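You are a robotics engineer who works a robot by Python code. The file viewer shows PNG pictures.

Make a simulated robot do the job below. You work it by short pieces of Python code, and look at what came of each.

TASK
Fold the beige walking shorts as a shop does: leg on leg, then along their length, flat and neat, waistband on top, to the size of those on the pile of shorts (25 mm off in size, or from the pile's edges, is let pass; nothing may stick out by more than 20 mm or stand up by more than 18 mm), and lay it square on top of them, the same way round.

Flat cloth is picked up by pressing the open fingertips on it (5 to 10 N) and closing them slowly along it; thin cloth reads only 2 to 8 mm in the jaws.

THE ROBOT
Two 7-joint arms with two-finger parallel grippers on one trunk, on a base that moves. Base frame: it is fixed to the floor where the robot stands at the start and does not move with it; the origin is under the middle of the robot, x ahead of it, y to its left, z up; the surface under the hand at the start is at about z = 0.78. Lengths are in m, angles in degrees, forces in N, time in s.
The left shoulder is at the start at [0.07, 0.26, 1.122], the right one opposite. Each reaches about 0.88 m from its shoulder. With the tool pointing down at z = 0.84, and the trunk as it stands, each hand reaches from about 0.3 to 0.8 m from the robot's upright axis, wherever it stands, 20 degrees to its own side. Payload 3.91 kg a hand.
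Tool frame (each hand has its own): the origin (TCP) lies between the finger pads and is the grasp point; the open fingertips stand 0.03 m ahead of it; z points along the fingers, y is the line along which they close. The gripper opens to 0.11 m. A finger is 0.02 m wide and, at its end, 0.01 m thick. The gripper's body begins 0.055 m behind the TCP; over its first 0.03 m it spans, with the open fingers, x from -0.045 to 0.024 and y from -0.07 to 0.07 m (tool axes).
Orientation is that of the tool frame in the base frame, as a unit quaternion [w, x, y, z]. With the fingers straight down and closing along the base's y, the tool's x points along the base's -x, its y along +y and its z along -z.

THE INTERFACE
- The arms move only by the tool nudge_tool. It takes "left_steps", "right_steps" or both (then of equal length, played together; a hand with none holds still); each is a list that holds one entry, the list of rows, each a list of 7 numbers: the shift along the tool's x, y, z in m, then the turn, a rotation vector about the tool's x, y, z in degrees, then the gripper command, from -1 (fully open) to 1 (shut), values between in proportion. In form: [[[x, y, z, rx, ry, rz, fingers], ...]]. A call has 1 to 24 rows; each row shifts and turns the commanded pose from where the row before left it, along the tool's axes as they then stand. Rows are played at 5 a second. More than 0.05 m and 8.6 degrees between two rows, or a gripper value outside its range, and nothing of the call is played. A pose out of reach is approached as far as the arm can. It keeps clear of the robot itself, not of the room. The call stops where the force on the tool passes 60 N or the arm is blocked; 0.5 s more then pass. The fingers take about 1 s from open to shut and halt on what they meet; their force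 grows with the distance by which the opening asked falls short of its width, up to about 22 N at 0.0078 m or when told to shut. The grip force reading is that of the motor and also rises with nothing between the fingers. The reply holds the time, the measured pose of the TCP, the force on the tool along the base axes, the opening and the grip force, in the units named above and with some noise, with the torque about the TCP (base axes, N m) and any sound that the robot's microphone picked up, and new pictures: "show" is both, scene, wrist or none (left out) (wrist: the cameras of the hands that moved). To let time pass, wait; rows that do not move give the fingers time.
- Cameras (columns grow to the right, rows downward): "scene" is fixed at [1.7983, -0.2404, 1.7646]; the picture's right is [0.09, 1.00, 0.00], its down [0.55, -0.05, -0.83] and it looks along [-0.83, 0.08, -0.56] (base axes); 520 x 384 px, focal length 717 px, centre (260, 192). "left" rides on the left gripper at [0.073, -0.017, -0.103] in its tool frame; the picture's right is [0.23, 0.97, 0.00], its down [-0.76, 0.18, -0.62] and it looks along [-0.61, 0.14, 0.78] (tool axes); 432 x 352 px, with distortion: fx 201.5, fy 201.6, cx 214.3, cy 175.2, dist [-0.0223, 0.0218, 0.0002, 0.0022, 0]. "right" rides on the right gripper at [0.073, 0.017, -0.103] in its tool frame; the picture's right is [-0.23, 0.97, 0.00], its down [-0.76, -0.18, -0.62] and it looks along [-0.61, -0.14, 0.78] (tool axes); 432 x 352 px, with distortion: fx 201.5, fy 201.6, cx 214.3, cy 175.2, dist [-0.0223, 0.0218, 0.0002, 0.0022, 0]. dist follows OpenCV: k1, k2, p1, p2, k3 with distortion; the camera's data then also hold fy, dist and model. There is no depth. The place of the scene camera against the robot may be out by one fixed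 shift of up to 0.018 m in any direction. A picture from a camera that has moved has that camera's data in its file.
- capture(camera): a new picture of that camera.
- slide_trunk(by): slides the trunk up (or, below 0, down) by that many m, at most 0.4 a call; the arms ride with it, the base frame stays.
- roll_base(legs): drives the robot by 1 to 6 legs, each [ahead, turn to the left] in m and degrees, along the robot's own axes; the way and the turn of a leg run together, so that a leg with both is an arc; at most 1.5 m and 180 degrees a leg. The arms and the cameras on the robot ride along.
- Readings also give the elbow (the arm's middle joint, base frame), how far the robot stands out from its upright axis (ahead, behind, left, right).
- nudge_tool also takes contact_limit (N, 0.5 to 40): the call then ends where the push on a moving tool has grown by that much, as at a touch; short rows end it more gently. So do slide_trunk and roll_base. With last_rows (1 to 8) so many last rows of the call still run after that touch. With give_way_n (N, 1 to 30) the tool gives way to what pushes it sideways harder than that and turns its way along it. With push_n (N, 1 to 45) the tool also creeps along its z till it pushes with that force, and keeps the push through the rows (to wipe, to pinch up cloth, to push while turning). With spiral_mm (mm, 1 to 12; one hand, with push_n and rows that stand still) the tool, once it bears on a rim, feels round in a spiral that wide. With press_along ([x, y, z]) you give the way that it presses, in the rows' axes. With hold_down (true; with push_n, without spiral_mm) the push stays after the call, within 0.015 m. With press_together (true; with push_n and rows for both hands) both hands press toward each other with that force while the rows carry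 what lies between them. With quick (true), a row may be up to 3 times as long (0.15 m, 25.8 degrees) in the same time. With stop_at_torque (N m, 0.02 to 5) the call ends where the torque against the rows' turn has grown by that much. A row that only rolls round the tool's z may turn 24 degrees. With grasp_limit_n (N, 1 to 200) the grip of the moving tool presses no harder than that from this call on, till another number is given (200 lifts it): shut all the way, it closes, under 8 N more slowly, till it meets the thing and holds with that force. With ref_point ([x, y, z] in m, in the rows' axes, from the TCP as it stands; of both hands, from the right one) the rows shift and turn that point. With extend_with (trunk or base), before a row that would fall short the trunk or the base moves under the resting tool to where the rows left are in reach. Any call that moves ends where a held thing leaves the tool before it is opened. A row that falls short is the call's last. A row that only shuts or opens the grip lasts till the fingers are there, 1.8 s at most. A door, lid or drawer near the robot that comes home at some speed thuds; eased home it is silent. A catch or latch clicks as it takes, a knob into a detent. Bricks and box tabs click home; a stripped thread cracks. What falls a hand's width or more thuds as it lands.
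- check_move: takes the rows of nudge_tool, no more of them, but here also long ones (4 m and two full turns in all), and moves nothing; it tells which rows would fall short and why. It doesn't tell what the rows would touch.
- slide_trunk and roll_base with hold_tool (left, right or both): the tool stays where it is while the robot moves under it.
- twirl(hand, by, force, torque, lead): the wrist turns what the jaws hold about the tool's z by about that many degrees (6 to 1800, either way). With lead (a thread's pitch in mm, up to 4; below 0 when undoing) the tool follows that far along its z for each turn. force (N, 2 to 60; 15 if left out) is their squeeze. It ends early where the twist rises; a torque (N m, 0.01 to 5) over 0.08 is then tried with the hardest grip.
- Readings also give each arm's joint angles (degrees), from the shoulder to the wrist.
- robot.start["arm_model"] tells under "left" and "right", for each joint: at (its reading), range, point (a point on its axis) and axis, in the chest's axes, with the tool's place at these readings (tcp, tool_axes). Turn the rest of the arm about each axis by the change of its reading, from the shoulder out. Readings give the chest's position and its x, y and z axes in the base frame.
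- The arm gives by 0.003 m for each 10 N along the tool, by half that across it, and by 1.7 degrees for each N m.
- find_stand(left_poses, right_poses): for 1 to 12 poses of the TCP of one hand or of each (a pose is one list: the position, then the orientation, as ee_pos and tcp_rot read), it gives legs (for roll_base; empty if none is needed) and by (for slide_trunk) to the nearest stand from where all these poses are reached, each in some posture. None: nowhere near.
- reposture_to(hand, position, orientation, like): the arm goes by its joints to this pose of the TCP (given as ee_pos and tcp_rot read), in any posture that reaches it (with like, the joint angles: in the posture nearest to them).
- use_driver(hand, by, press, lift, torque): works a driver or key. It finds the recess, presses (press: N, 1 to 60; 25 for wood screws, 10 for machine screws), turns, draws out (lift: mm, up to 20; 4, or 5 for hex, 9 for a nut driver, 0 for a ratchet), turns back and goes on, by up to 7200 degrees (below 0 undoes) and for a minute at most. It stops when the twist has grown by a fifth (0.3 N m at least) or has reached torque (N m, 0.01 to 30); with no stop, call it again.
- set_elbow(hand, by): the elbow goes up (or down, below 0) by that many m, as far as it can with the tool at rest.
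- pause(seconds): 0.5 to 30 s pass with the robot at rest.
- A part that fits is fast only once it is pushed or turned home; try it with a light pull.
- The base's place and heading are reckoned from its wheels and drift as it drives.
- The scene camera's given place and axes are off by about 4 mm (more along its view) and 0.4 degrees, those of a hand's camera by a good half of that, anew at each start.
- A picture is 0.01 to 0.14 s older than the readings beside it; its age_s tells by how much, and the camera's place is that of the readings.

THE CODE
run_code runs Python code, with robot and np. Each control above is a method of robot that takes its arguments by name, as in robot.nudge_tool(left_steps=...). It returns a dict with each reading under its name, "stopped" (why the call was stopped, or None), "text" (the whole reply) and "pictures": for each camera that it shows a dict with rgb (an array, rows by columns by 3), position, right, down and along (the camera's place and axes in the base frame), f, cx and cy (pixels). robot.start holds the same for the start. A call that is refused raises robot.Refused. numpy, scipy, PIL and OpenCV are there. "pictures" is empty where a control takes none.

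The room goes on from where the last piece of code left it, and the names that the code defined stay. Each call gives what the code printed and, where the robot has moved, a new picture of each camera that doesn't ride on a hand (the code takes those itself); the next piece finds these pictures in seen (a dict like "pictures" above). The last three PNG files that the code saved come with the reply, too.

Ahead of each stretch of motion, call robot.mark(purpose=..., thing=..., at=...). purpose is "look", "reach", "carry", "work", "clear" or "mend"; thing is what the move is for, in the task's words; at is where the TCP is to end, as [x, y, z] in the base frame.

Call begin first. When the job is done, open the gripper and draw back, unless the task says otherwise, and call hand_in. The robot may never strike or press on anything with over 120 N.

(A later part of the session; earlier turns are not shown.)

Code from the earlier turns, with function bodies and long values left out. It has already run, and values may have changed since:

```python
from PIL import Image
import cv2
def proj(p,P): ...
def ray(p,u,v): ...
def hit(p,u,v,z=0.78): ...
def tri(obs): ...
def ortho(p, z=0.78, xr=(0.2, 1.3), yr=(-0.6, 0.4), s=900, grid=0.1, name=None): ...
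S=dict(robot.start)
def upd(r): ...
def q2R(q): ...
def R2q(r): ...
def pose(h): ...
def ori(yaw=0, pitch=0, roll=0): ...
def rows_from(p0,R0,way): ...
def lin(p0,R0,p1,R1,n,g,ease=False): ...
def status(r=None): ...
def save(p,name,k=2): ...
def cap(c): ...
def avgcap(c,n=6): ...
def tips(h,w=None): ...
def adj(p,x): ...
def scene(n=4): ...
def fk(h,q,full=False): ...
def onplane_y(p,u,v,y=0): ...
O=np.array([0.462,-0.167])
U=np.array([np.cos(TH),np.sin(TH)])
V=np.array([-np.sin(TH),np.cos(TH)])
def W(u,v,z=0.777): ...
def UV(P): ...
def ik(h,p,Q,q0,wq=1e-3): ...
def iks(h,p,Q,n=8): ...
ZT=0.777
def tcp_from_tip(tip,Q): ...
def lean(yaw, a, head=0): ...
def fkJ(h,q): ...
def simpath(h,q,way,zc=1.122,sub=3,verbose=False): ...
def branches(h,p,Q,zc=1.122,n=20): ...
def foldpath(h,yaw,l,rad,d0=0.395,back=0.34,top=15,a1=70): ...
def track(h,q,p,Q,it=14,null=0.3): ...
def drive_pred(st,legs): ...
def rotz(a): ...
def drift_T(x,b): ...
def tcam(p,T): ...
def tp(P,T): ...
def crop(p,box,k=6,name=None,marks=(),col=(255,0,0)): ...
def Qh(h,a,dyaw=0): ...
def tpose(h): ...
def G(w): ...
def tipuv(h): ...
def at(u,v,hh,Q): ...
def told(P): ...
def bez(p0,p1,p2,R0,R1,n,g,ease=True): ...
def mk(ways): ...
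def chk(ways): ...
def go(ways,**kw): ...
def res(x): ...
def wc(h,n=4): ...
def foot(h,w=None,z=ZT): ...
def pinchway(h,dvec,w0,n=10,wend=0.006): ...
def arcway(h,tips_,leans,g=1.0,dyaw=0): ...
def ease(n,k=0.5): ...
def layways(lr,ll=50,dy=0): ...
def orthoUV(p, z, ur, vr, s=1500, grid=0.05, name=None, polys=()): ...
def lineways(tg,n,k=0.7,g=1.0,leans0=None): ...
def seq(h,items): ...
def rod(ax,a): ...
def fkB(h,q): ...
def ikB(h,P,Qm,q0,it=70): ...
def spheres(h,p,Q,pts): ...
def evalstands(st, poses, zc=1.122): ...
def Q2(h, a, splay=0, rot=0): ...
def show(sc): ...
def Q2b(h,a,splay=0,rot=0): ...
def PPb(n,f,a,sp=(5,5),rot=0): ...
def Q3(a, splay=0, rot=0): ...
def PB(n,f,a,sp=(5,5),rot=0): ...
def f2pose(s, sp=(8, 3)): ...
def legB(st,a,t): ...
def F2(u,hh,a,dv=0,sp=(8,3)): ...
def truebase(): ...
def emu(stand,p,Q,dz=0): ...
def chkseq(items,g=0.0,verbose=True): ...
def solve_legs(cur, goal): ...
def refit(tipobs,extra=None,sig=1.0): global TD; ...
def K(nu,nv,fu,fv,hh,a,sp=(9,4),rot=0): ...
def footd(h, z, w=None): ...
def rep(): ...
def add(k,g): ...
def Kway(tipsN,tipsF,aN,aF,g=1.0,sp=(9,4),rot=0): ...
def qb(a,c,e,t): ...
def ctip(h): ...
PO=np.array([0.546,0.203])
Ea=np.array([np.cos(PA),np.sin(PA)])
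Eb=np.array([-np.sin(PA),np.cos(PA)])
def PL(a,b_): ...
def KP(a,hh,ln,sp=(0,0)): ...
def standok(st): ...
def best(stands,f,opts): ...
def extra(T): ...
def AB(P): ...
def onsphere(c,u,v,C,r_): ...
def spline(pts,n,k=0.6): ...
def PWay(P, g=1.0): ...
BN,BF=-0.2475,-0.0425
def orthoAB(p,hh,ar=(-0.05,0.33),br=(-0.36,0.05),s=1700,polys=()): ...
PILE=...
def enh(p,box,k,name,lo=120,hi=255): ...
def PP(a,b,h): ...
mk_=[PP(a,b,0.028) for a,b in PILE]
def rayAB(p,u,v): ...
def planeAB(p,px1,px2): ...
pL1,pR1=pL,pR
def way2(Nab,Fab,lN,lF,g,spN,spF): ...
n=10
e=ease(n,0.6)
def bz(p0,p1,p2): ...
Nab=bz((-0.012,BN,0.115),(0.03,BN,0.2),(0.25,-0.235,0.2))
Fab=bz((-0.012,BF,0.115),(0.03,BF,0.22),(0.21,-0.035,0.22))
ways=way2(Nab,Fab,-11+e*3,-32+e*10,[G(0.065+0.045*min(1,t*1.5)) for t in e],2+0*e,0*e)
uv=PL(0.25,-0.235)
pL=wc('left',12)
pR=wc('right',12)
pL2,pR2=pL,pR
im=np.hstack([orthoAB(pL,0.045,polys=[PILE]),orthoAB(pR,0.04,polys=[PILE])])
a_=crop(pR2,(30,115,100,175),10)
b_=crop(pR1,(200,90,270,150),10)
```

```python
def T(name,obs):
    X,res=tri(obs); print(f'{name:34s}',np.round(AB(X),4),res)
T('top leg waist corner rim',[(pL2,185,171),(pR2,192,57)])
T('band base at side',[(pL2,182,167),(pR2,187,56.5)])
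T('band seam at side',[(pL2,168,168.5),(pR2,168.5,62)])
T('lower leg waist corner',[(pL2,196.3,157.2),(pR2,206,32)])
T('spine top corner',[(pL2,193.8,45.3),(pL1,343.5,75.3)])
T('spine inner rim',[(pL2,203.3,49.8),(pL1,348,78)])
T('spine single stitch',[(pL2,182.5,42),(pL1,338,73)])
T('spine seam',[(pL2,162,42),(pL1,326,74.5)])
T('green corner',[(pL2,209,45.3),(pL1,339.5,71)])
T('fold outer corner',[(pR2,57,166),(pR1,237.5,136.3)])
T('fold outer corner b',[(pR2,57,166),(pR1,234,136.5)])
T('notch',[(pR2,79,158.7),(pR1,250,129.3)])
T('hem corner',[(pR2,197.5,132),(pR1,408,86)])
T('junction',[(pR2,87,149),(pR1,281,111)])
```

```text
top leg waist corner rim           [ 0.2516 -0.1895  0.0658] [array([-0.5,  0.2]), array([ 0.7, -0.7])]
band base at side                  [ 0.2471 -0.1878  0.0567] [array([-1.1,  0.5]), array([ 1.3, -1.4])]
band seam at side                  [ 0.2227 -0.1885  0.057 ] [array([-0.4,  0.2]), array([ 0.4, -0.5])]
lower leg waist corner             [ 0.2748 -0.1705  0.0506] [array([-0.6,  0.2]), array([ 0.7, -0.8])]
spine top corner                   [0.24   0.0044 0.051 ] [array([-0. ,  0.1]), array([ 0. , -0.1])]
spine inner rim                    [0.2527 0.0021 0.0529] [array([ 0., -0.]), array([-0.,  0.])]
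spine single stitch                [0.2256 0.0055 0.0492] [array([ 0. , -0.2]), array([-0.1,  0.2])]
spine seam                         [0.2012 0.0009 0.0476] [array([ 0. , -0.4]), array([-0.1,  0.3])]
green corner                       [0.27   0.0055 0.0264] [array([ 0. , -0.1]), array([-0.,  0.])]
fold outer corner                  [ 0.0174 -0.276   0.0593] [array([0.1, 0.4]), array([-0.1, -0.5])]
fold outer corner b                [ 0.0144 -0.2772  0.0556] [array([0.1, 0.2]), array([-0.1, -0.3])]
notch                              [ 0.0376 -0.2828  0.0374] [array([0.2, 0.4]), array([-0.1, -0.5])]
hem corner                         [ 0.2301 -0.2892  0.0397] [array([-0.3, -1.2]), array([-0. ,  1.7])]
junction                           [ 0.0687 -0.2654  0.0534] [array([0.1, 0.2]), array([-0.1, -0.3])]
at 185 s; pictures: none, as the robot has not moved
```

```python
from scipy import ndimage as ndi
def orthoG(p,hh,ar=(-0.01,0.29),br=(-0.32,0.02),s=1000):
    Wd=int((ar[1]-ar[0])*s);H=int((br[1]-br[0])*s)
    aa=ar[0]+(np.arange(Wd)+.5)/s; bb=br[1]-(np.arange(H)+.5)/s
    uvv=PO+aa[None,:,None]*Ea+bb[:,None,None]*Eb
    XY=O+uvv[...,:1]*U+uvv[...,1:]*V
    Pp=np.concatenate([XY,np.full((H,Wd,1),ZT+hh)],-1)
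    uv=np.clip(np.nan_to_num(proj(p,Pp),nan=-100),-100,2000).astype(np.float32)
    g=p['rgb'].astype(np.float32)
    m=((g[...,0]>g[...,2]+12)&(g[...,1]>0.86*g[...,0])&(g[...,0]>130)).astype(np.float32)
    m=cv2.erode(m,np.ones((3,3)))
    return cv2.remap(np.log(g[...,2]+g[...,1]*0.5+1),uv[...,0],uv[...,1],cv2.INTER_CUBIC),cv2.remap(m,uv[...,0],uv[...,1],cv2.INTER_LINEAR)>0.99
def hp(I,m,s1=1.3,s2=6):
    m=m.astype(np.float32); f=lambda s: ndi.gaussian_filter(I*m,s)/np.maximum(ndi.gaussian_filter(m,s),1e-3)
    return np.clip(f(s1)-f(s2),-0.02,0.02)*m
def sweep(p,q,hs=np.arange(0.03,0.075,0.001),w=12):
    C=[]
    for hh in hs:
        A_,ma=orthoG(p,hh);B_,mb=orthoG(q,hh);m=ma&mb
        A_=hp(A_,m);B_=hp(B_,m);f=lambda x: ndi.gaussian_filter(x,w)
        c=f(A_*B_)/np.sqrt(f(A_*A_)*f(B_*B_)+1e-14); c[f(m.astype(np.float32))<0.5]=0; C.append(c)
    C=np.array(C); return hs[C.argmax(0)],C.max(0)
pLa=wc('left',30); pRa=wc('right',30)
for nm,(p,q) in {'L2-L1':(pLa,pL1),'R2-R1':(pRa,pR1),'L2-R2':(pLa,pRa)}.items():
    Hm,Cm=sweep(p,q); print(nm)
    print('      '+' '.join(f'{a:7.2f}' for a in np.arange(0.02,0.27,0.02)))
    for b in np.arange(-0.02,-0.31,-0.02):
        i=int((0.02-b)*1000); row=[(Hm[i,int((a+0.01)*1000)],Cm[i,int((a+0.01)*1000)]) for a in np.arange(0.02,0.27,0.02)]
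        if any(c>0.4 for _,c in row): print(f'{b:5.2f} '+' '.join(f'{h*1000:3.0f}({c*10:.0f}) ' if c>0.4 else '   .   ' for h,c in row))
```

```text
L2-L1
         0.02    0.04    0.06    0.08    0.10    0.12    0.14    0.16    0.18    0.20    0.22    0.24    0.26
-0.02    .       .     59(8)   59(9)   59(9)   52(8)   51(8)   52(9)   50(8)   50(7)   51(8)   40(4)     .   
-0.04    .       .     51(6)   51(7)   51(5)   51(6)   51(6)   51(6)   52(5)   52(6)   53(6)   55(7)   39(6) 
-0.06    .     30(5)     .       .     50(5)   50(6)   50(6)   50(5)   52(5)   53(7)   54(6)   56(7)   39(4) 
-0.08    .     31(5)   32(5)   51(4)   50(6)   50(5)   50(5)   50(4)   53(5)   53(8)   54(7)   37(6)   43(5) 
-0.10    .       .       .     50(6)   50(6)   50(5)     .       .       .     53(7)   53(7)   37(6)   43(6) 
-0.12    .       .       .     50(6)   50(7)     .       .       .       .     52(6)   53(7)   36(6)   42(6) 
-0.14    .       .       .     50(5)   50(7)     .       .       .       .     53(5)   53(6)   55(7)     .   
-0.16    .       .       .     50(4)     .       .       .       .       .       .       .     54(7)     .   
-0.18    .     35(4)     .       .       .       .       .       .       .       .       .       .       .   
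-0.20    .     37(4)     .       .       .       .       .       .       .       .       .       .       .   
-0.22    .       .       .       .       .       .       .     55(5)     .       .       .       .       .   
-0.24    .       .       .       .       .       .       .       .       .     33(4)     .       .       .   
-0.26    .       .       .       .       .       .       .       .     34(5)   33(6)     .       .       .   
R2-R1
         0.02    0.04    0.06    0.08    0.10    0.12    0.14    0.16    0.18    0.20    0.22    0.24    0.26
-0.20    .       .       .     48(5)     .       .     50(6)   53(6)     .       .       .       .       .   
-0.22  57(6)   55(4)   50(6)   49(6)   49(6)   52(7)   53(8)   53(9)   53(8)   52(6)   42(5)     .       .   
-0.24  57(5)   56(6)   54(8)   53(8)   52(9)   52(9)   53(9)   53(9)   53(7)   57(5)   41(8)     .       .   
-0.26    .     58(7)   55(7)   54(8)   52(8)   51(8)   51(7)   50(8)   48(8)   41(8)   41(9)     .       .   
-0.28    .       .       .     49(7)   49(7)   49(7)   42(7)   47(7)   48(7)   53(6)   41(7)     .       .   
-0.30    .       .       .       .       .       .       .     30(8)   30(6)     .       .       .       .   
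L2-R2
         0.02    0.04    0.06    0.08    0.10    0.12    0.14    0.16    0.18    0.20    0.22    0.24    0.26
-0.14    .       .       .     52(5)   52(6)     .       .       .       .       .     62(7)     .       .   
-0.16    .     59(4)   56(5)   54(6)     .       .       .       .     52(6)   63(4)   64(7)   65(8)     .   
-0.18    .     61(5)   56(5)     .       .       .       .     51(4)   53(7)   56(6)   60(5)   54(5)     .   
-0.20    .       .       .       .       .       .       .     56(7)   55(8)   55(9)   56(7)     .       .   
-0.22    .       .       .       .       .       .       .     56(8)   56(9)   55(7)   55(8)     .       .   
-0.24    .       .       .       .       .       .       .     55(6)   56(6)   52(4)   50(7)     .       .   
-0.26    .       .       .       .       .       .       .       .       .     45(7)   48(7)     .       .
at 185 s; pictures: none, as the robot has not moved
```

```python
def curve_tri(p,ptsP,q,ptsQ,hs=np.arange(0.03,0.085,0.0005)):
    Q=np.array(ptsQ,float); Qd=np.concatenate([np.linspace(Q[i],Q[i+1],40) for i in range(len(Q)-1)])
    for px in ptsP:
        best=min(((np.linalg.norm(Qd-proj(q,hit(p,px[0],px[1],ZT+h)),axis=1).min(),h) for h in hs))
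        print(px,np.round(AB(hit(p,px[0],px[1],ZT+best[1])),4),'res',round(best[0],1))
def edgeL1(v):
    row=pL1['rgb'][v].astype(float); r_=row[:,1]/row[:,0]
    for u in range(365,280,-1):
        if r_[u]>0.88 and r_[u-1]>0.88 and r_[u+2]<0.86 and row[u+4,1]/row[u+4,0]<0.86: return u+0.3
sil=[(edgeL1(v),v) for v in range(80,178,6)]; sil=[s for s in sil if s[0]]; print(sil)
print('2nd layer rim (L2) vs silhouette (L1)')
curve_tri(pL2,[(201,53),(199,62),(198.6,75),(199,88),(198,112),(196,128),(193,141),(189.5,150),(187,157)],pL1,sil)
print('3rd layer rim (L2) vs silhouette (L1)')
curve_tri(pL2,[(204.5,60),(205.5,80),(204,105),(201,128),(198,146)],pL1,sil)
print('top rim L2 vs R2')
curve_tri(pL2,[(189,143),(186.5,149),(185,154),(184.5,160),(184.3,165)],pR2,[(173.5,0),(174.5,12),(178,23),(183,36),(187,46),(190,54)])
enh(pL1,(190,45,290,145),9,'l.png',60,255)
```

```text
[(345.3, 80), (342.3, 86), (336.3, 98), (334.3, 104), (331.3, 110), (328.3, 116), (326.3, 122), (323.3, 128), (319.3, 134), (315.3, 140), (311.3, 146), (308.3, 152), (305.3, 158), (302.3, 164), (297.3, 170), (296.3, 176)]
2nd layer rim (L2) vs silhouette (L1)
(201, 53) [ 0.2507 -0.0021  0.052 ] res 0.0
(199, 62) [ 0.2495 -0.0126  0.0535] res 0.1
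(198.6, 75) [ 0.2518 -0.0283  0.054 ] res 0.1
(199, 88) [ 0.2552 -0.045   0.0555] res 0.1
(198, 112) [ 0.2595 -0.0796  0.058 ] res 0.0
(196, 128) [ 0.2622 -0.1079  0.0555] res 0.1
(193, 141) [ 0.2605 -0.1311  0.0575] res 0.1
(189.5, 150) [ 0.2558 -0.1468  0.061 ] res 0.0
(187, 157) [ 0.2533 -0.161   0.0615] res 0.0
3rd layer rim (L2) vs silhouette (L1)
(204.5, 60) [ 0.2584 -0.0098  0.049 ] res 0.0
(205.5, 80) [ 0.2654 -0.0348  0.049 ] res 0.1
(204, 105) [ 0.2693 -0.0701  0.0525] res 0.1
(201, 128) [ 0.2729 -0.11    0.051 ] res 0.1
(198, 146) [ 0.2739 -0.1447  0.052 ] res 0.0
top rim L2 vs R2
(189, 143) [ 0.2542 -0.1353  0.057 ] res 7.6
(186.5, 149) [ 0.2469 -0.139   0.0695] res 0.1
(185, 154) [ 0.2448 -0.1471  0.072 ] res 0.1
(184.5, 160) [ 0.2457 -0.1594  0.072 ] res 0.1
(184.3, 165) [ 0.2472 -0.171   0.071 ] res 0.1
at 185 s; pictures: l.png
```

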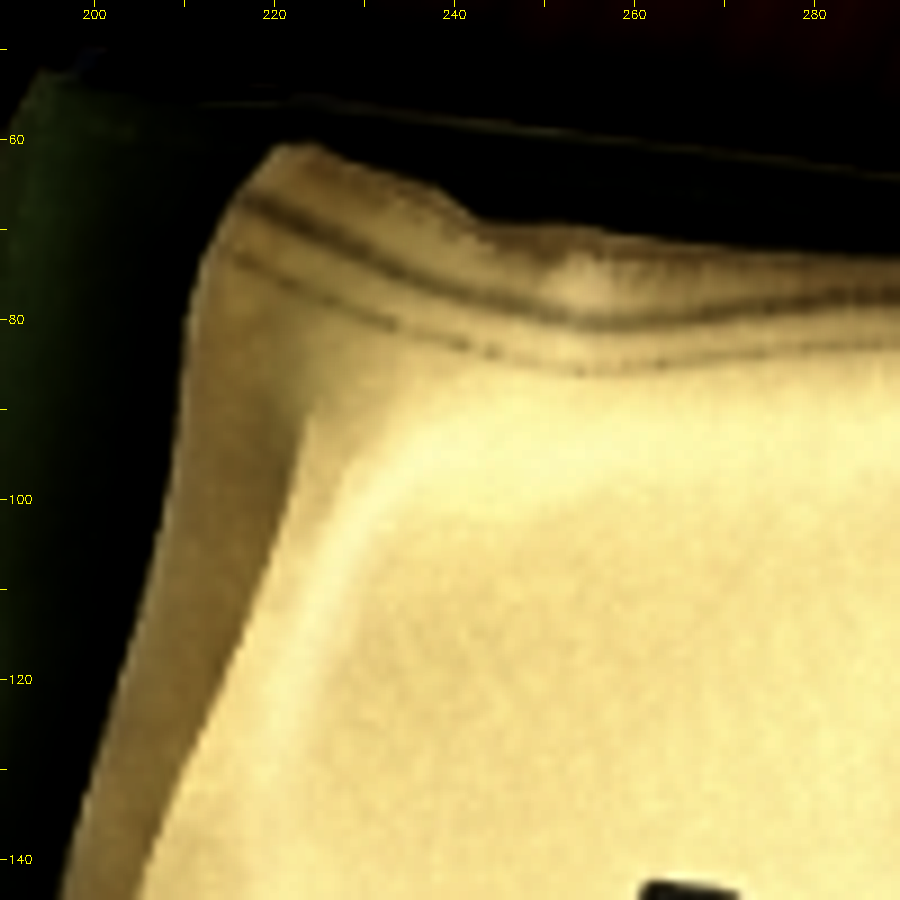

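```python
from scipy.spatial.transform import Rotation as Rot, Slerp
A3=PP(1,0,0)-PP(0,0,0); B3=PP(0,1,0)-PP(0,0,0); Z3=np.array([0,0,1.])
print(A3,B3,np.cross(A3,B3))
for h in('left','right'):
    p,Q=tpose(h); M=Q.as_matrix(); print(h,[np.round([M[:,i]@A3,M[:,i]@B3,M[2,i]],2) for i in range(3)])
def Qdir(xdir,tilt_a=0,tilt_b=0):
    z=-Z3+np.tan(np.radians(tilt_a))*A3+np.tan(np.radians(tilt_b))*B3; z/=np.linalg.norm(z)
    x=np.cos(np.radians(xdir))*A3+np.sin(np.radians(xdir))*B3; x-=z*(x@z); x/=np.linalg.norm(x)
    return Rot.from_matrix(np.c_[x,np.cross(z,x),z])
def tipAB(h):
    p,Q=tpose(h); return AB(p+Q.apply([0,0,0.03]))
def path(h,tips,Q1,gs,e):
    p,Q0=tpose(h); sl=Slerp([0,1],Rot.concatenate([Q0,Q1])); out=[]
    for t,tp_,g in zip(e,tips,gs):
        q=sl(float(np.clip(t,0,1))); out.append((PP(*tp_)-q.apply([0,0,0.03]),q,g))
    return out
n=14; e=ease(n,0.4)
for xd in (0,180):
    ways={'right':path('right',bz(tipAB('right'),(0.24,-0.19,0.17),(0.232,-0.172,0.09)),Qdir(xd,3),[G(0.11-0.098*min(1,t*1.2)) for t in e],e),
          'left':path('left',bz(tipAB('left'),(0.10,-0.02,0.2),(0.07,-0.025,0.14)),Qdir(90,8),[-1]*n,e)}
    print(xd); chk(ways)
```

```text
[0.99788169 0.06505481 0.        ] [-0.06505481  0.99788169  0.        ] [ 0. -0.  1.]
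left [array([-0.,  1.,  0.]), array([0.93, 0.  , 0.37]), array([ 0.37,  0.  , -0.93])]
right [array([-0.  ,  1.  ,  0.03]), array([ 0.99, -0.  ,  0.14]), array([ 0.14,  0.03, -0.99])]
0
right_steps 14 max step 0.012 7.9
left_steps 14 max step 0.015 1.2
right hand would fall short: row 14 (row 14: joint 3 at its end (1 is at the shoulder); short by 0.008 m and 4.0 degrees; another posture of the arm reaches the last pose; with extend_with the robot looks for a place from which the rows are in reach)
180
right_steps 14 max step 0.012 7.9
left_steps 14 max step 0.015 1.2
right hand would fall short: row 14 (row 14: joint 3, 7 at its end (1 is at the shoulder); short by 0.005 m and 3.0 degrees; another posture of the arm reaches the last pose; with extend_with the robot looks for a place from which the rows are in reach)
at 185 s; pictures: scene
```

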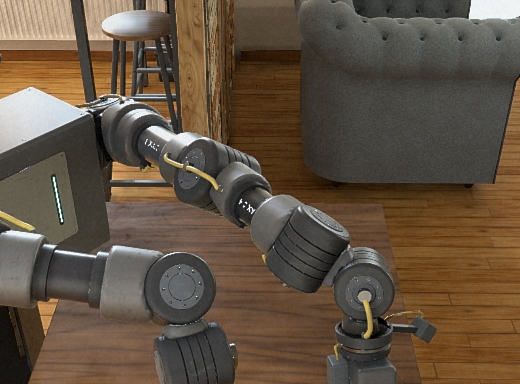

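```python
def test(xd,ta,tb):
    w=path('right',bz(tipAB('right'),(0.24,-0.19,0.17),(0.232,-0.172,0.09)),Qdir(xd,ta,tb),[0.8]*n,e)
    q=w[-1][1]
    for t in [(0.238,-0.172,0.07),(0.25,-0.172,0.05),(0.254,-0.172,0.036)]: w.append((PP(*t)-q.apply([0,0,0.03]),q,0.8))
    return robot.check_move(**mk({'right':w}))['text'][:150]
for xd in (0,90):
    for ta,tb in [(3,0),(6,0),(9,0),(12,0),(3,5),(6,5),(0,8),(3,10)]:
        print(xd,ta,tb,test(xd,ta,tb))
print([l for l in S['text'].split('\n') if 'trunk' in l or 'chest' in l])
```

```text
0 3 0 right hand would fall short: row 13, 15, 16, 17 (row 13: joint 3 at its end (1 is at the shoulder); short by 0.009 m and 5.0 degrees; another posture 
0 6 0 right hand would fall short: row 16 (row 16: joint 3 at its end (1 is at the shoulder); short by 0.024 m and 0.0 degrees; another posture of the arm r
0 9 0 right hand would fall short: row 16 (row 16: joint 3 at its end (1 is at the shoulder); short by 0.008 m and 0.0 degrees; another posture of the arm r
0 12 0 every row is in reach
0 3 5 every row is in reach
0 6 5 every row is in reach
0 0 8 every row is in reach
0 3 10 every row is in reach
90 3 0 right hand would fall short: row 15, 16, 17 (row 15: joint 3 at its end (1 is at the shoulder); short by 0.021 m and 0.0 degrees; another posture of t
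90 6 0 right hand would fall short: row 16 (row 16: joint 3 at its end (1 is at the shoulder); short by 0.024 m and 0.0 degrees; another posture of the arm r
90 9 0 right hand would fall short: row 16 (row 16: joint 3 at its end (1 is at the shoulder); short by 0.008 m and 0.0 degrees; another posture of the arm r
90 12 0 every row is in reach
90 3 5 every row is in reach
90 6 5 every row is in reach
90 0 8 every row is in reach
90 3 10 every row is in reach
['trunk travel left (down, up): [-0.632, 0.308]', 'chest position: [0.0002, -0.0002, 1.1221]', 'chest axes: [[1.0, 0.0, -0.0002], [0.0, 1.0, 0.0002], [0.0002, -0.0002, 1.0]]']
at 185 s; pictures: scene
```

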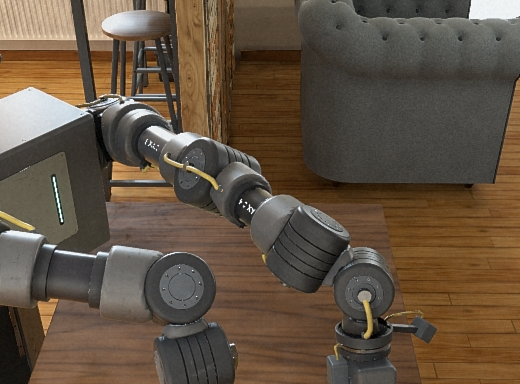

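```python
QR=Qdir(0,3,6)
ways={'right':path('right',bz(tipAB('right'),(0.24,-0.19,0.17),(0.232,-0.171,0.088)),QR,[G(0.11-0.096*min(1,t*1.2)) for t in e],e),
      'left':path('left',bz(tipAB('left'),(0.10,-0.02,0.2),(0.07,-0.025,0.14)),Qdir(90,8),[-1]*n,e)}
chk(ways)
robot.mark(purpose='reach',thing='turned-up waistband corner of the beige shorts',at=told(ways['right'][-1][0]))
go(ways); print(tipAB('right'),tipAB('left'))
pL=wc('left',16); pR=wc('right',16); pL3,pR3=pL,pR
print(AB(pL['position']),AB(pR['position']))
crop(pL,(80,0,432,230),4,'l.png',mk_); crop(pR,(60,0,432,230),4,'r.png',mk_)
```

```text
right_steps 14 max step 0.012 7.9
left_steps 14 max step 0.015 1.2
every row is in reach
stopped: None
left tip [0.619  0.1894 0.14  ] F [0.2, -0.2, 0.1] w 0.1099 gf 0.1 J [107.7, 11.0, -113.6, 61.3, -72.4, 23.3, 10.2]
right tip [0.8025 0.0718 0.0877] F [0.1, 0.8, 0.4] w 0.0146 gf 0.1 J [100.2, -8.9, -121.8, 35.9, -70.6, 30.0, 1.8]
["left joints allow a turn about the tool's z of: [200.0, -170.0]", "right joints allow a turn about the tool's z of: [190.0, -200.0]"]
[ 0.23166125 -0.17131814  0.08770675] [ 0.06984855 -0.02531171  0.1399774 ]
[0.03470422 0.04639293 0.2694    ] [ 0.29808767 -0.20423182  0.221     ]
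at 189 s; pictures: scene, l.png, r.png
```

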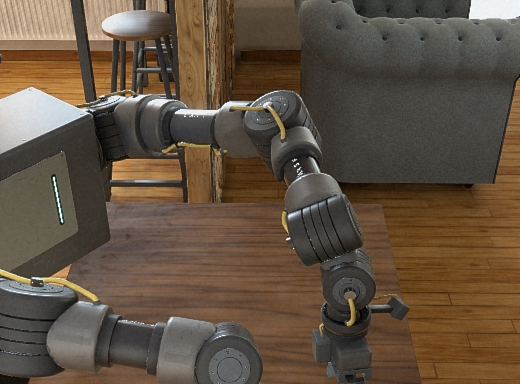

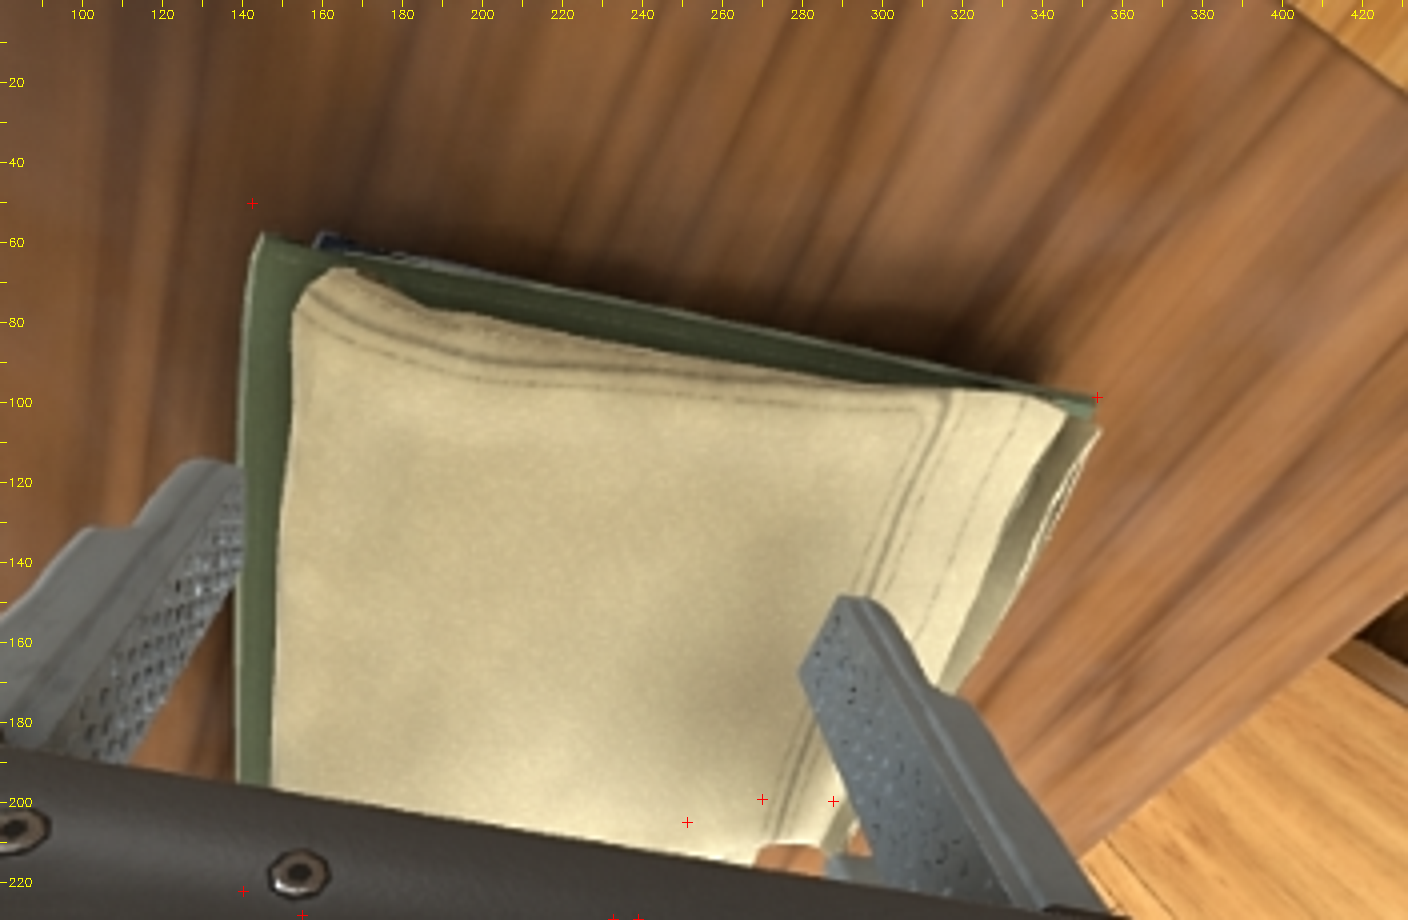

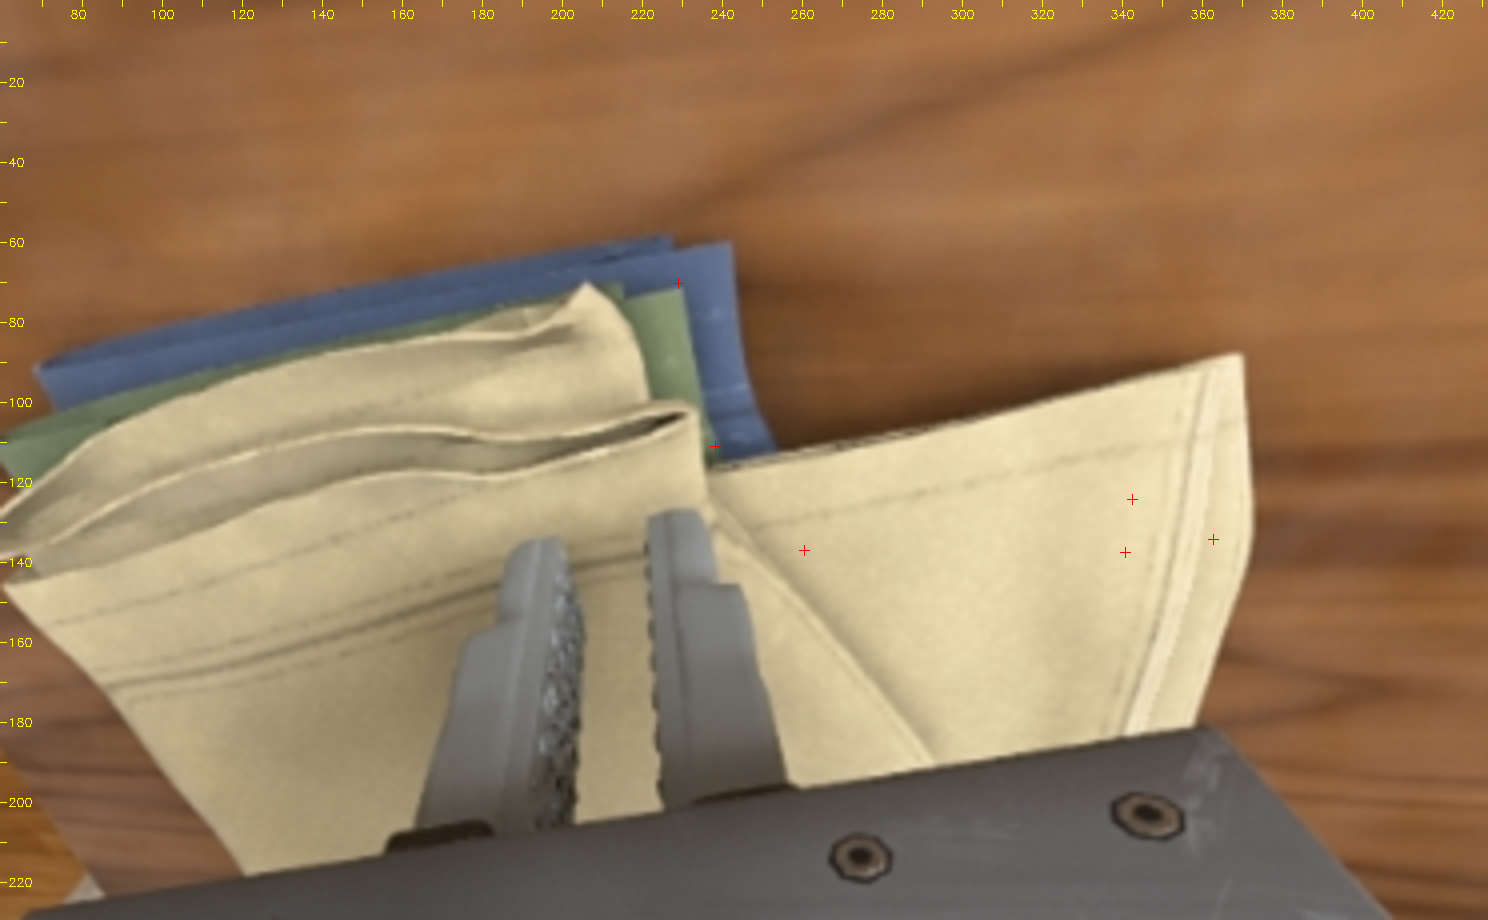

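```python
a_=crop(pL3,(135,50,205,120),10); b_=crop(pL1,(190,45,260,115),10)
Image.fromarray(np.hstack([a_,b_])).save('l.png')
crop(pR3,(150,55,270,150),10,'r.png')
print('rim R3 vs R2'); 
curve_tri(pR3,[(228,105),(215,111),(200,116),(185,119)],pR2,[(173.5,0),(174.5,12),(178,23),(183,36),(187,46),(190,54)])
curve_tri(pR3,[(228,100),(215,104),(200,108),(185,109)],pR2,[(182,0),(182,15),(183.5,28),(187,39),(191,48),(192,54)])
T('rim corner',[(pR3,233.5,101),(pR2,192.3,56.5)])
T('lower waist corner',[(pR3,206,70),(pR2,206,32)])
T('hem corner',[(pR3,369.5,88),(pR2,197.5,133)])
T('green corner',[(pR3,230,72),(pR2,201.5,49)])
T('blue corner',[(pR3,242,60.5),(pR2,206,56.5)])
for nm,(p,q) in {'L3-L1':(pL3,pL1),'L3-L2':(pL3,pLa)}.items():
    Hm,Cm=sweep(p,q,w=7); print(nm)
    As=np.r_[np.arange(0.015,0.07,0.01),np.arange(0.08,0.25,0.04)]
    print('      '+' '.join(f'{a:7.3f}' for a in As))
    for b in np.r_[np.arange(-0.01,-0.06,-0.01),np.arange(-0.06,-0.23,-0.02)]:
        i=int((0.02-b)*1000); row=[(Hm[i,int((a+0.01)*1000)],Cm[i,int((a+0.01)*1000)]) for a in As]
        if any(c>0.5 for _,c in row): print(f'{b:5.2f} '+' '.join(f'{h*1000:3.0f}({c*10:.0f}) ' if c>0.5 else '   .   ' for h,c in row))
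```

```text
rim R3 vs R2
(228, 105) [ 0.2491 -0.1844  0.0615] res 0.1
(215, 111) [ 0.2477 -0.174   0.0655] res 0.1
(200, 116) [ 0.2459 -0.1609  0.065 ] res 0.1
(185, 119) [ 0.2447 -0.1466  0.0615] res 0.1
(228, 100) [ 0.2519 -0.1847  0.058 ] res 0.1
(215, 104) [ 0.2506 -0.1737  0.057 ] res 0.0
(200, 108) [ 0.2497 -0.1605  0.0565] res 0.1
(185, 109) [ 0.2523 -0.1486  0.0595] res 0.1
rim corner                         [ 0.2513 -0.1896  0.0622] [array([0.4, 0.2]), array([ 0.1, -0.3])]
lower waist corner                 [ 0.2745 -0.1708  0.0449] [array([0.5, 0.3]), array([ 0.2, -0.4])]
hem corner                         [ 0.2287 -0.2995  0.0261] [array([-1.2,  0.3]), array([0.2, 0.5])]
green corner                       [ 0.2659 -0.1874  0.0249] [array([0.3, 0.1]), array([ 0.1, -0.2])]
blue corner                        [ 0.2705 -0.1985  0.0098] [array([0.2, 0.1]), array([ 0.1, -0.2])]
L3-L1
        0.015   0.025   0.035   0.045   0.055   0.065   0.080   0.120   0.160   0.200   0.240
-0.01    .     63(7)   64(8)   63(9)   61(9)   61(9)   60(9)   58(9)   60(9)   51(8)     .   
-0.02    .     63(7)   64(8)   64(9)   62(9)   61(9)   60(9)   54(9)   33(9)   51(8)     .   
-0.03    .     62(5)   62(7)   62(9)   58(9)   56(9)   54(9)   52(8)   52(8)   52(7)     .   
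-0.04    .     59(6)   61(7)   62(8)   58(8)   53(9)   52(9)   51(6)   52(7)   53(7)   57(9) 
-0.05    .     58(7)   60(6)   61(7)   56(7)   52(8)   51(8)   51(7)   52(5)   53(7)   57(9) 
-0.06    .     57(6)   58(6)   60(5)     .     52(5)   51(7)   51(8)     .     54(7)   58(9) 
-0.08    .       .       .       .       .     52(5)   51(6)   51(8)   51(6)     .     59(9) 
-0.10    .     58(6)     .       .     51(6)   52(7)     .       .       .       .       .   
-0.12    .     56(6)     .       .     52(6)   52(7)   51(5)     .       .       .       .   
-0.14    .       .       .       .     56(5)   55(7)   50(7)     .       .     53(5)     .   
-0.16    .       .       .       .       .     53(5)   50(6)   50(7)     .       .     56(8) 
-0.18    .       .       .       .     51(7)   51(5)   50(6)   50(6)     .       .       .   
L3-L2
        0.015   0.025   0.035   0.045   0.055   0.065   0.080   0.120   0.160   0.200   0.240
-0.01    .       .       .       .       .     58(9)   58(10)   50(10)   47(9)   48(9)   47(7) 
-0.02    .       .       .       .     53(7)   58(9)   58(10)   50(10)   50(9)   48(9)   50(9) 
-0.03    .       .       .       .     51(6)   55(8)   55(9)   50(9)   49(8)   49(9)   51(8) 
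-0.04    .       .       .     36(5)   31(5)   50(7)   51(8)   50(8)   49(5)   50(9)   53(9) 
-0.05    .       .       .     46(5)     .       .     49(6)   49(8)   48(7)   51(8)   54(9) 
-0.06    .       .       .     51(7)   51(6)     .     48(5)   48(6)   48(7)   51(9)   55(9) 
-0.08    .       .     47(6)   51(7)   52(6)   51(6)   49(7)   48(5)   48(7)     .     56(9) 
-0.10    .       .     73(6)     .     52(7)   50(8)   49(7)   48(5)     .       .       .   
-0.12    .       .     74(5)     .     49(6)   47(6)   49(8)   47(8)     .     50(8)     .   
-0.14    .       .       .     56(5)   51(6)   50(6)   49(5)     .       .     51(7)     .   
-0.16    .     57(5)   58(7)   57(7)   51(7)   51(6)   49(8)     .       .     50(6)   57(9) 
-0.18    .       .       .     50(6)   51(8)   50(8)     .       .       .     46(6)   56(10) 
-0.20    .       .       .       .       .       .       .       .       .     51(8)     .
at 189 s; pictures: l.png, r.png
```

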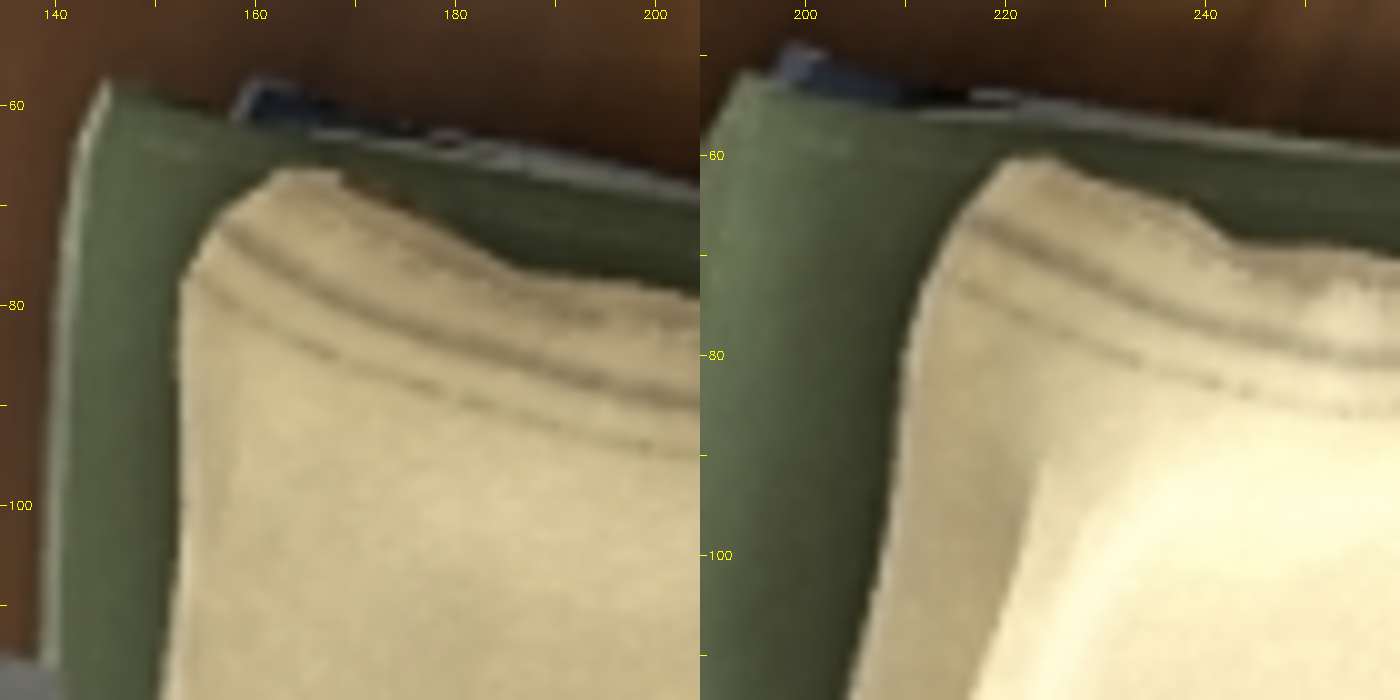

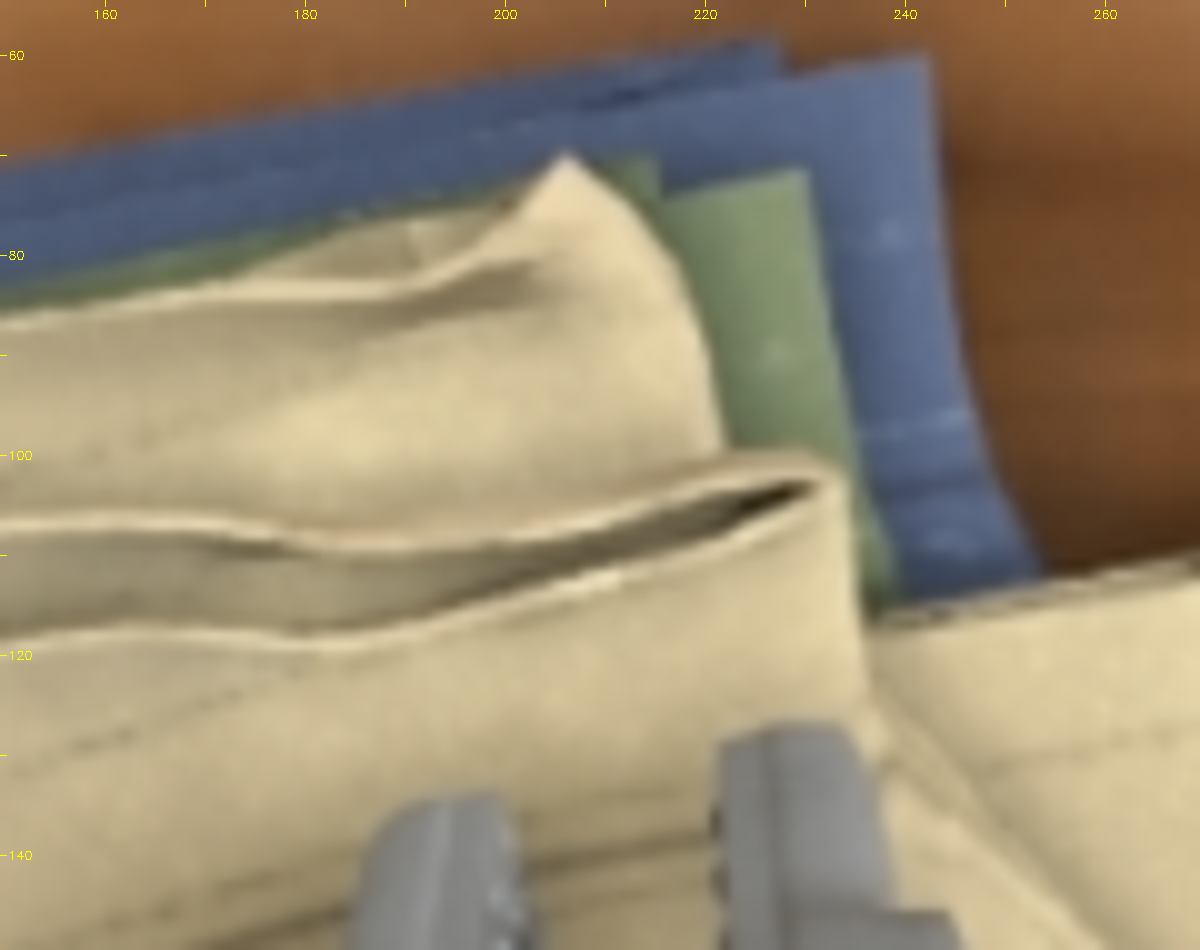

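```python
n=10; e=ease(n,0.6)
QL=Qdir(90,3)
tr=spline([(0.232,0.088),(0.238,0.072),(0.245,0.059),(0.25,0.048)],n,0.6)
tl=bz(tipAB('left'),(0.031,-0.022,0.10),(0.031,-0.022,0.054))
ways={'right':path('right',[(a,-0.171,h) for a,h in tr],QR,[G(0.014)]*n,e),
      'left':path('left',tl,QL,[G(max(0.013,0.11-0.097*(i+1)/4)) for i in range(n)],e)}
print(np.round(tl,3))
w2={h:ways[h]+[(ways[h][-1][0]-np.array([0,0,0.018]),ways[h][-1][1],ways[h][-1][2])] for h in ways}
chk(w2)
```

```text
[[ 0.066 -0.025  0.136]
 [ 0.06  -0.024  0.129]
 [ 0.053 -0.024  0.12 ]
 [ 0.047 -0.023  0.11 ]
 [ 0.041 -0.023  0.098]
 [ 0.036 -0.022  0.087]
 [ 0.033 -0.022  0.076]
 [ 0.032 -0.022  0.067]
 [ 0.031 -0.022  0.059]
 [ 0.031 -0.022  0.054]]
right_steps 11 max step 0.018 0.0
left_steps 11 max step 0.018 0.6
every row is in reach
at 189 s; pictures: scene
```

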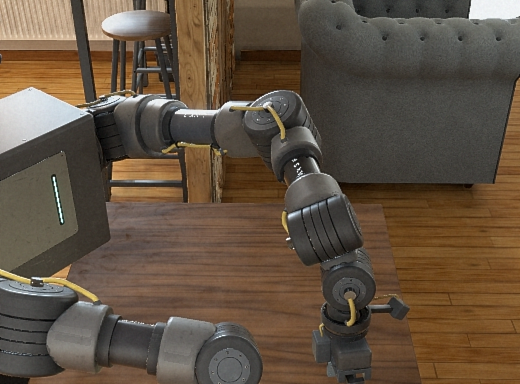

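```python
ways['left']=[(p,q,G(0.013)) for p,q,g in ways['left']]
robot.mark(purpose='work',thing='pat the folded beige shorts flat at waistband corner and fold',at=told(ways['right'][-1][0]-np.array([0,0,0.012])))
go(ways); print(tipAB('right'),tipAB('left'))
r=upd(robot.nudge_tool(left_steps=[[[0,0,0,0,0,0,G(0.013)]]*5],right_steps=[[[0,0,0,0,0,0,G(0.014)]]*5],push_n=6)); print(r['stopped']); rep(); print(tipAB('right'),tipAB('left'))
print([l for l in r['text'].split('\n') if not any(l.startswith(k) for k in('time_s','left_','right_','trunk travel','robot x','stands out','chest','stops so'))])
pL=wc('left',6); pR=wc('right',6)
crop(pL,(100,0,432,230),4,'l.png',mk_); crop(pR,(40,0,432,230),4,'r.png',mk_)
```

```text
stopped: None
left tip [0.58   0.1861 0.0541] F [-0.2, -0.3, 0.6] w 0.0127 gf 0.3 J [100.4, 14.3, -114.6, 66.2, -70.5, 17.6, 11.2]
right tip [0.8213 0.0762 0.0487] F [-0.2, 1.0, 1.4] w 0.0146 gf 0.2 J [95.2, -11.9, -130.4, 27.2, -65.5, 36.0, 0.2]
["left joints allow a turn about the tool's z of: [200.0, -170.0]", "right joints allow a turn about the tool's z of: [180.0, -190.0]"]
[ 0.25085942 -0.17001128  0.04872521] [ 0.03075383 -0.02221579  0.05414107]
None
left [0.5803 0.186  0.0467] F [-0.8 -0.3  1.5] tq about v -0.04 about u 0.02 w 0.0127 gf 0.2 [99.6, 14.2, -114.8, 65.8, -70.0, 17.2, 11.1]
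right [0.8211 0.0763 0.044 ] F [-0.1  0.8  3.4] tq about v 0.0 about u -0.1 w 0.0143 gf 0.0 [94.7, -12.0, -130.7, 26.9, -65.0, 35.9, 0.3]
[ 0.25066683 -0.16990507  0.04402522] [ 0.03104964 -0.02232759  0.04674107]
["left joints allow a turn about the tool's z of: [200.0, -170.0]", "right joints allow a turn about the tool's z of: [180.0, -190.0]"]
at 193 s; pictures: scene, l.png, r.png
```

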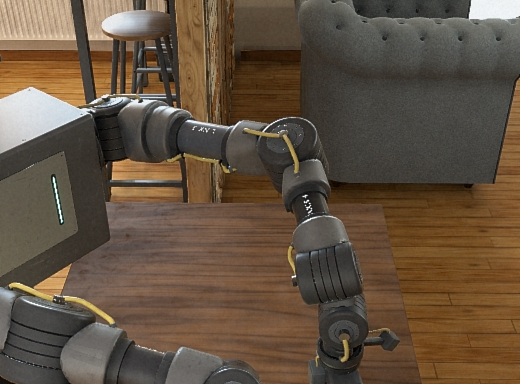

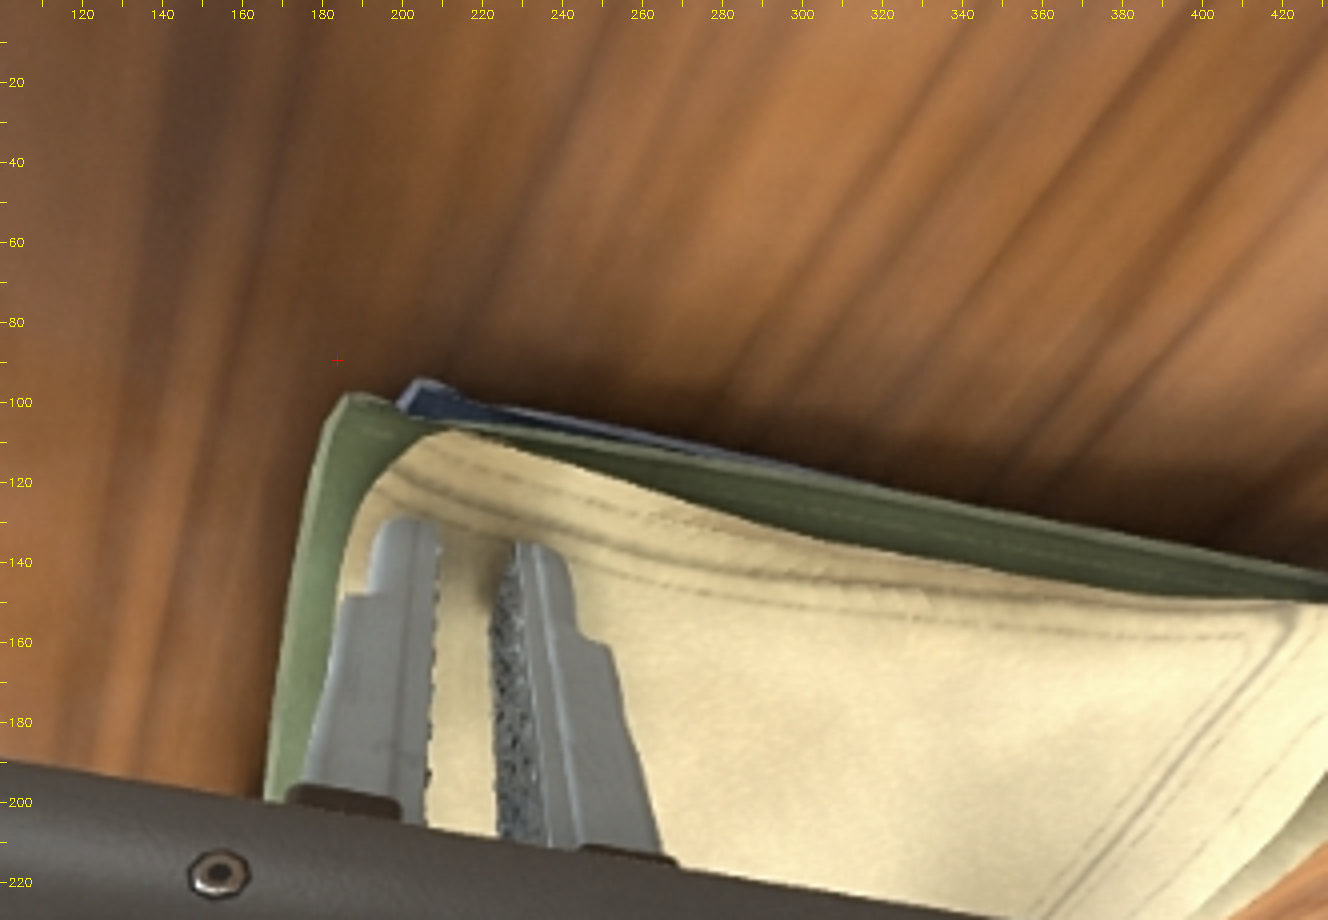

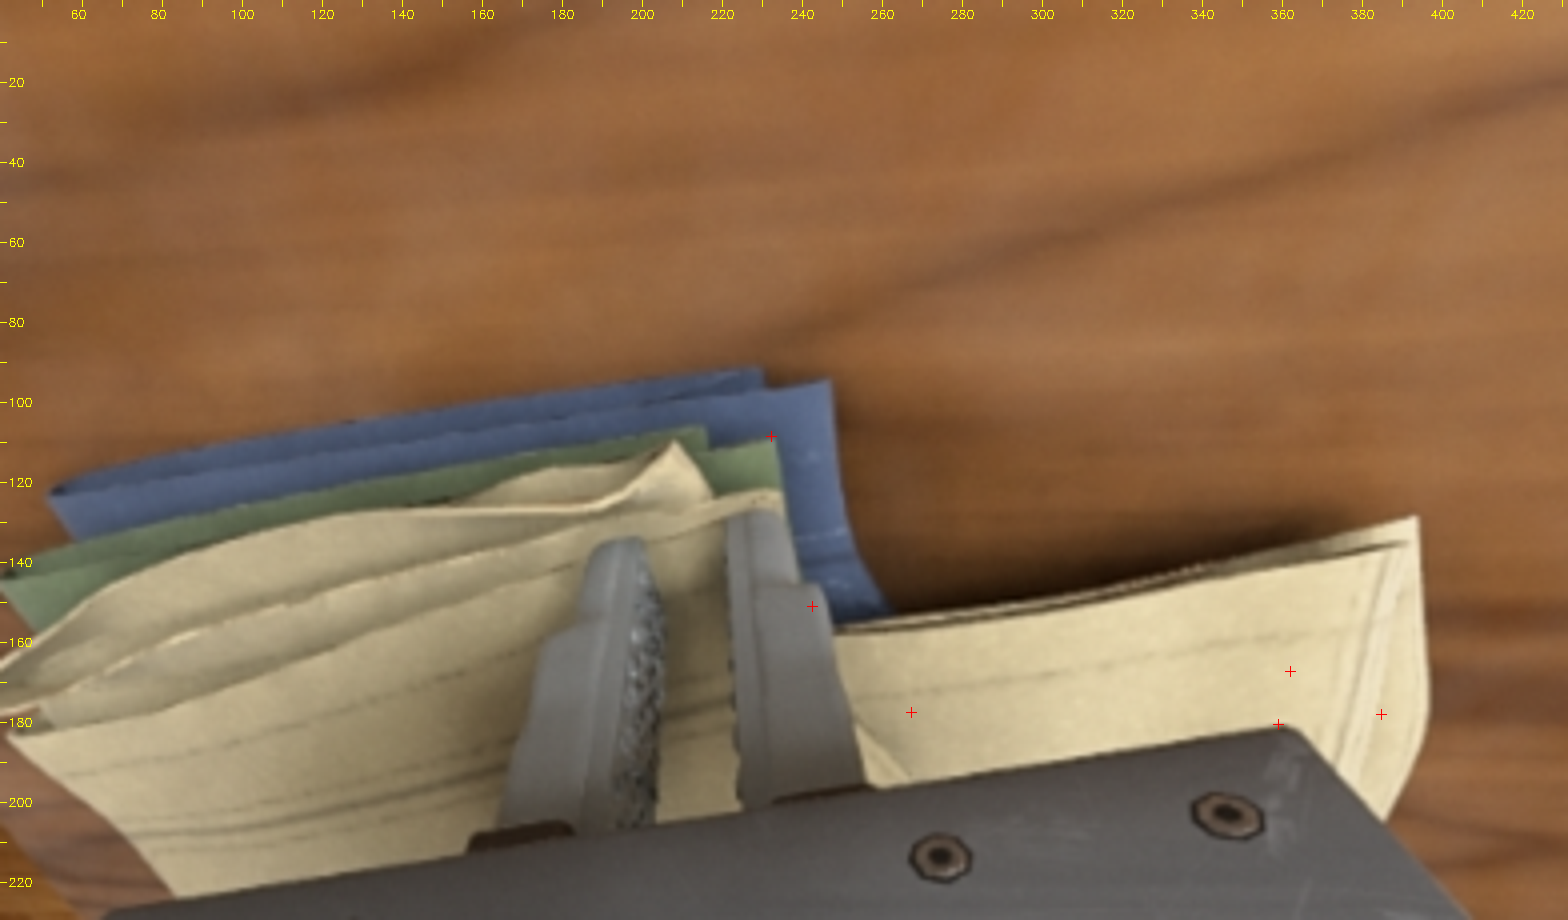

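```python
r=upd(robot.nudge_tool(left_steps=[[[0,0,0,0,0,0,G(0.013)]]*7],right_steps=[[[0,0,0,0,0,0,G(0.014)]]*7],push_n=7)); print(r['stopped']); rep(); print(tipAB('right'),tipAB('left'))
n=8; e=ease(n,0.5)
ways={'right':path('right',bz(tipAB('right'),(0.25,-0.172,0.075),(0.232,-0.171,0.10)),QR,[G(0.014)]*4+[G(0.03),G(0.05),G(0.07),G(0.08)],e),
      'left':path('left',bz(tipAB('left'),(0.031,-0.022,0.10),(0.07,-0.025,0.14)),Qdir(90,8),[G(0.013)]*3+[G(0.04),G(0.07),G(0.1),-1,-1],e)}
chk(ways)
```

```text
None
left [0.5804 0.1857 0.0435] F [-1.8  0.5  8.5] tq about v 0.07 about u 0.05 w 0.0127 gf 0.0 [99.1, 14.1, -114.8, 65.6, -69.7, 16.8, 11.1]
right [0.8209 0.0762 0.0423] F [0.9 1.  6.7] tq about v 0.02 about u -0.07 w 0.0143 gf 0.0 [94.4, -12.2, -131.2, 26.5, -64.6, 36.2, 0.5]
[ 0.2505228  -0.16999854  0.04232851] [ 0.03116161 -0.022685    0.04354795]
right_steps 8 max step 0.01 0.1
left_steps 8 max step 0.016 0.8
every row is in reach
at 195 s; pictures: scene
```

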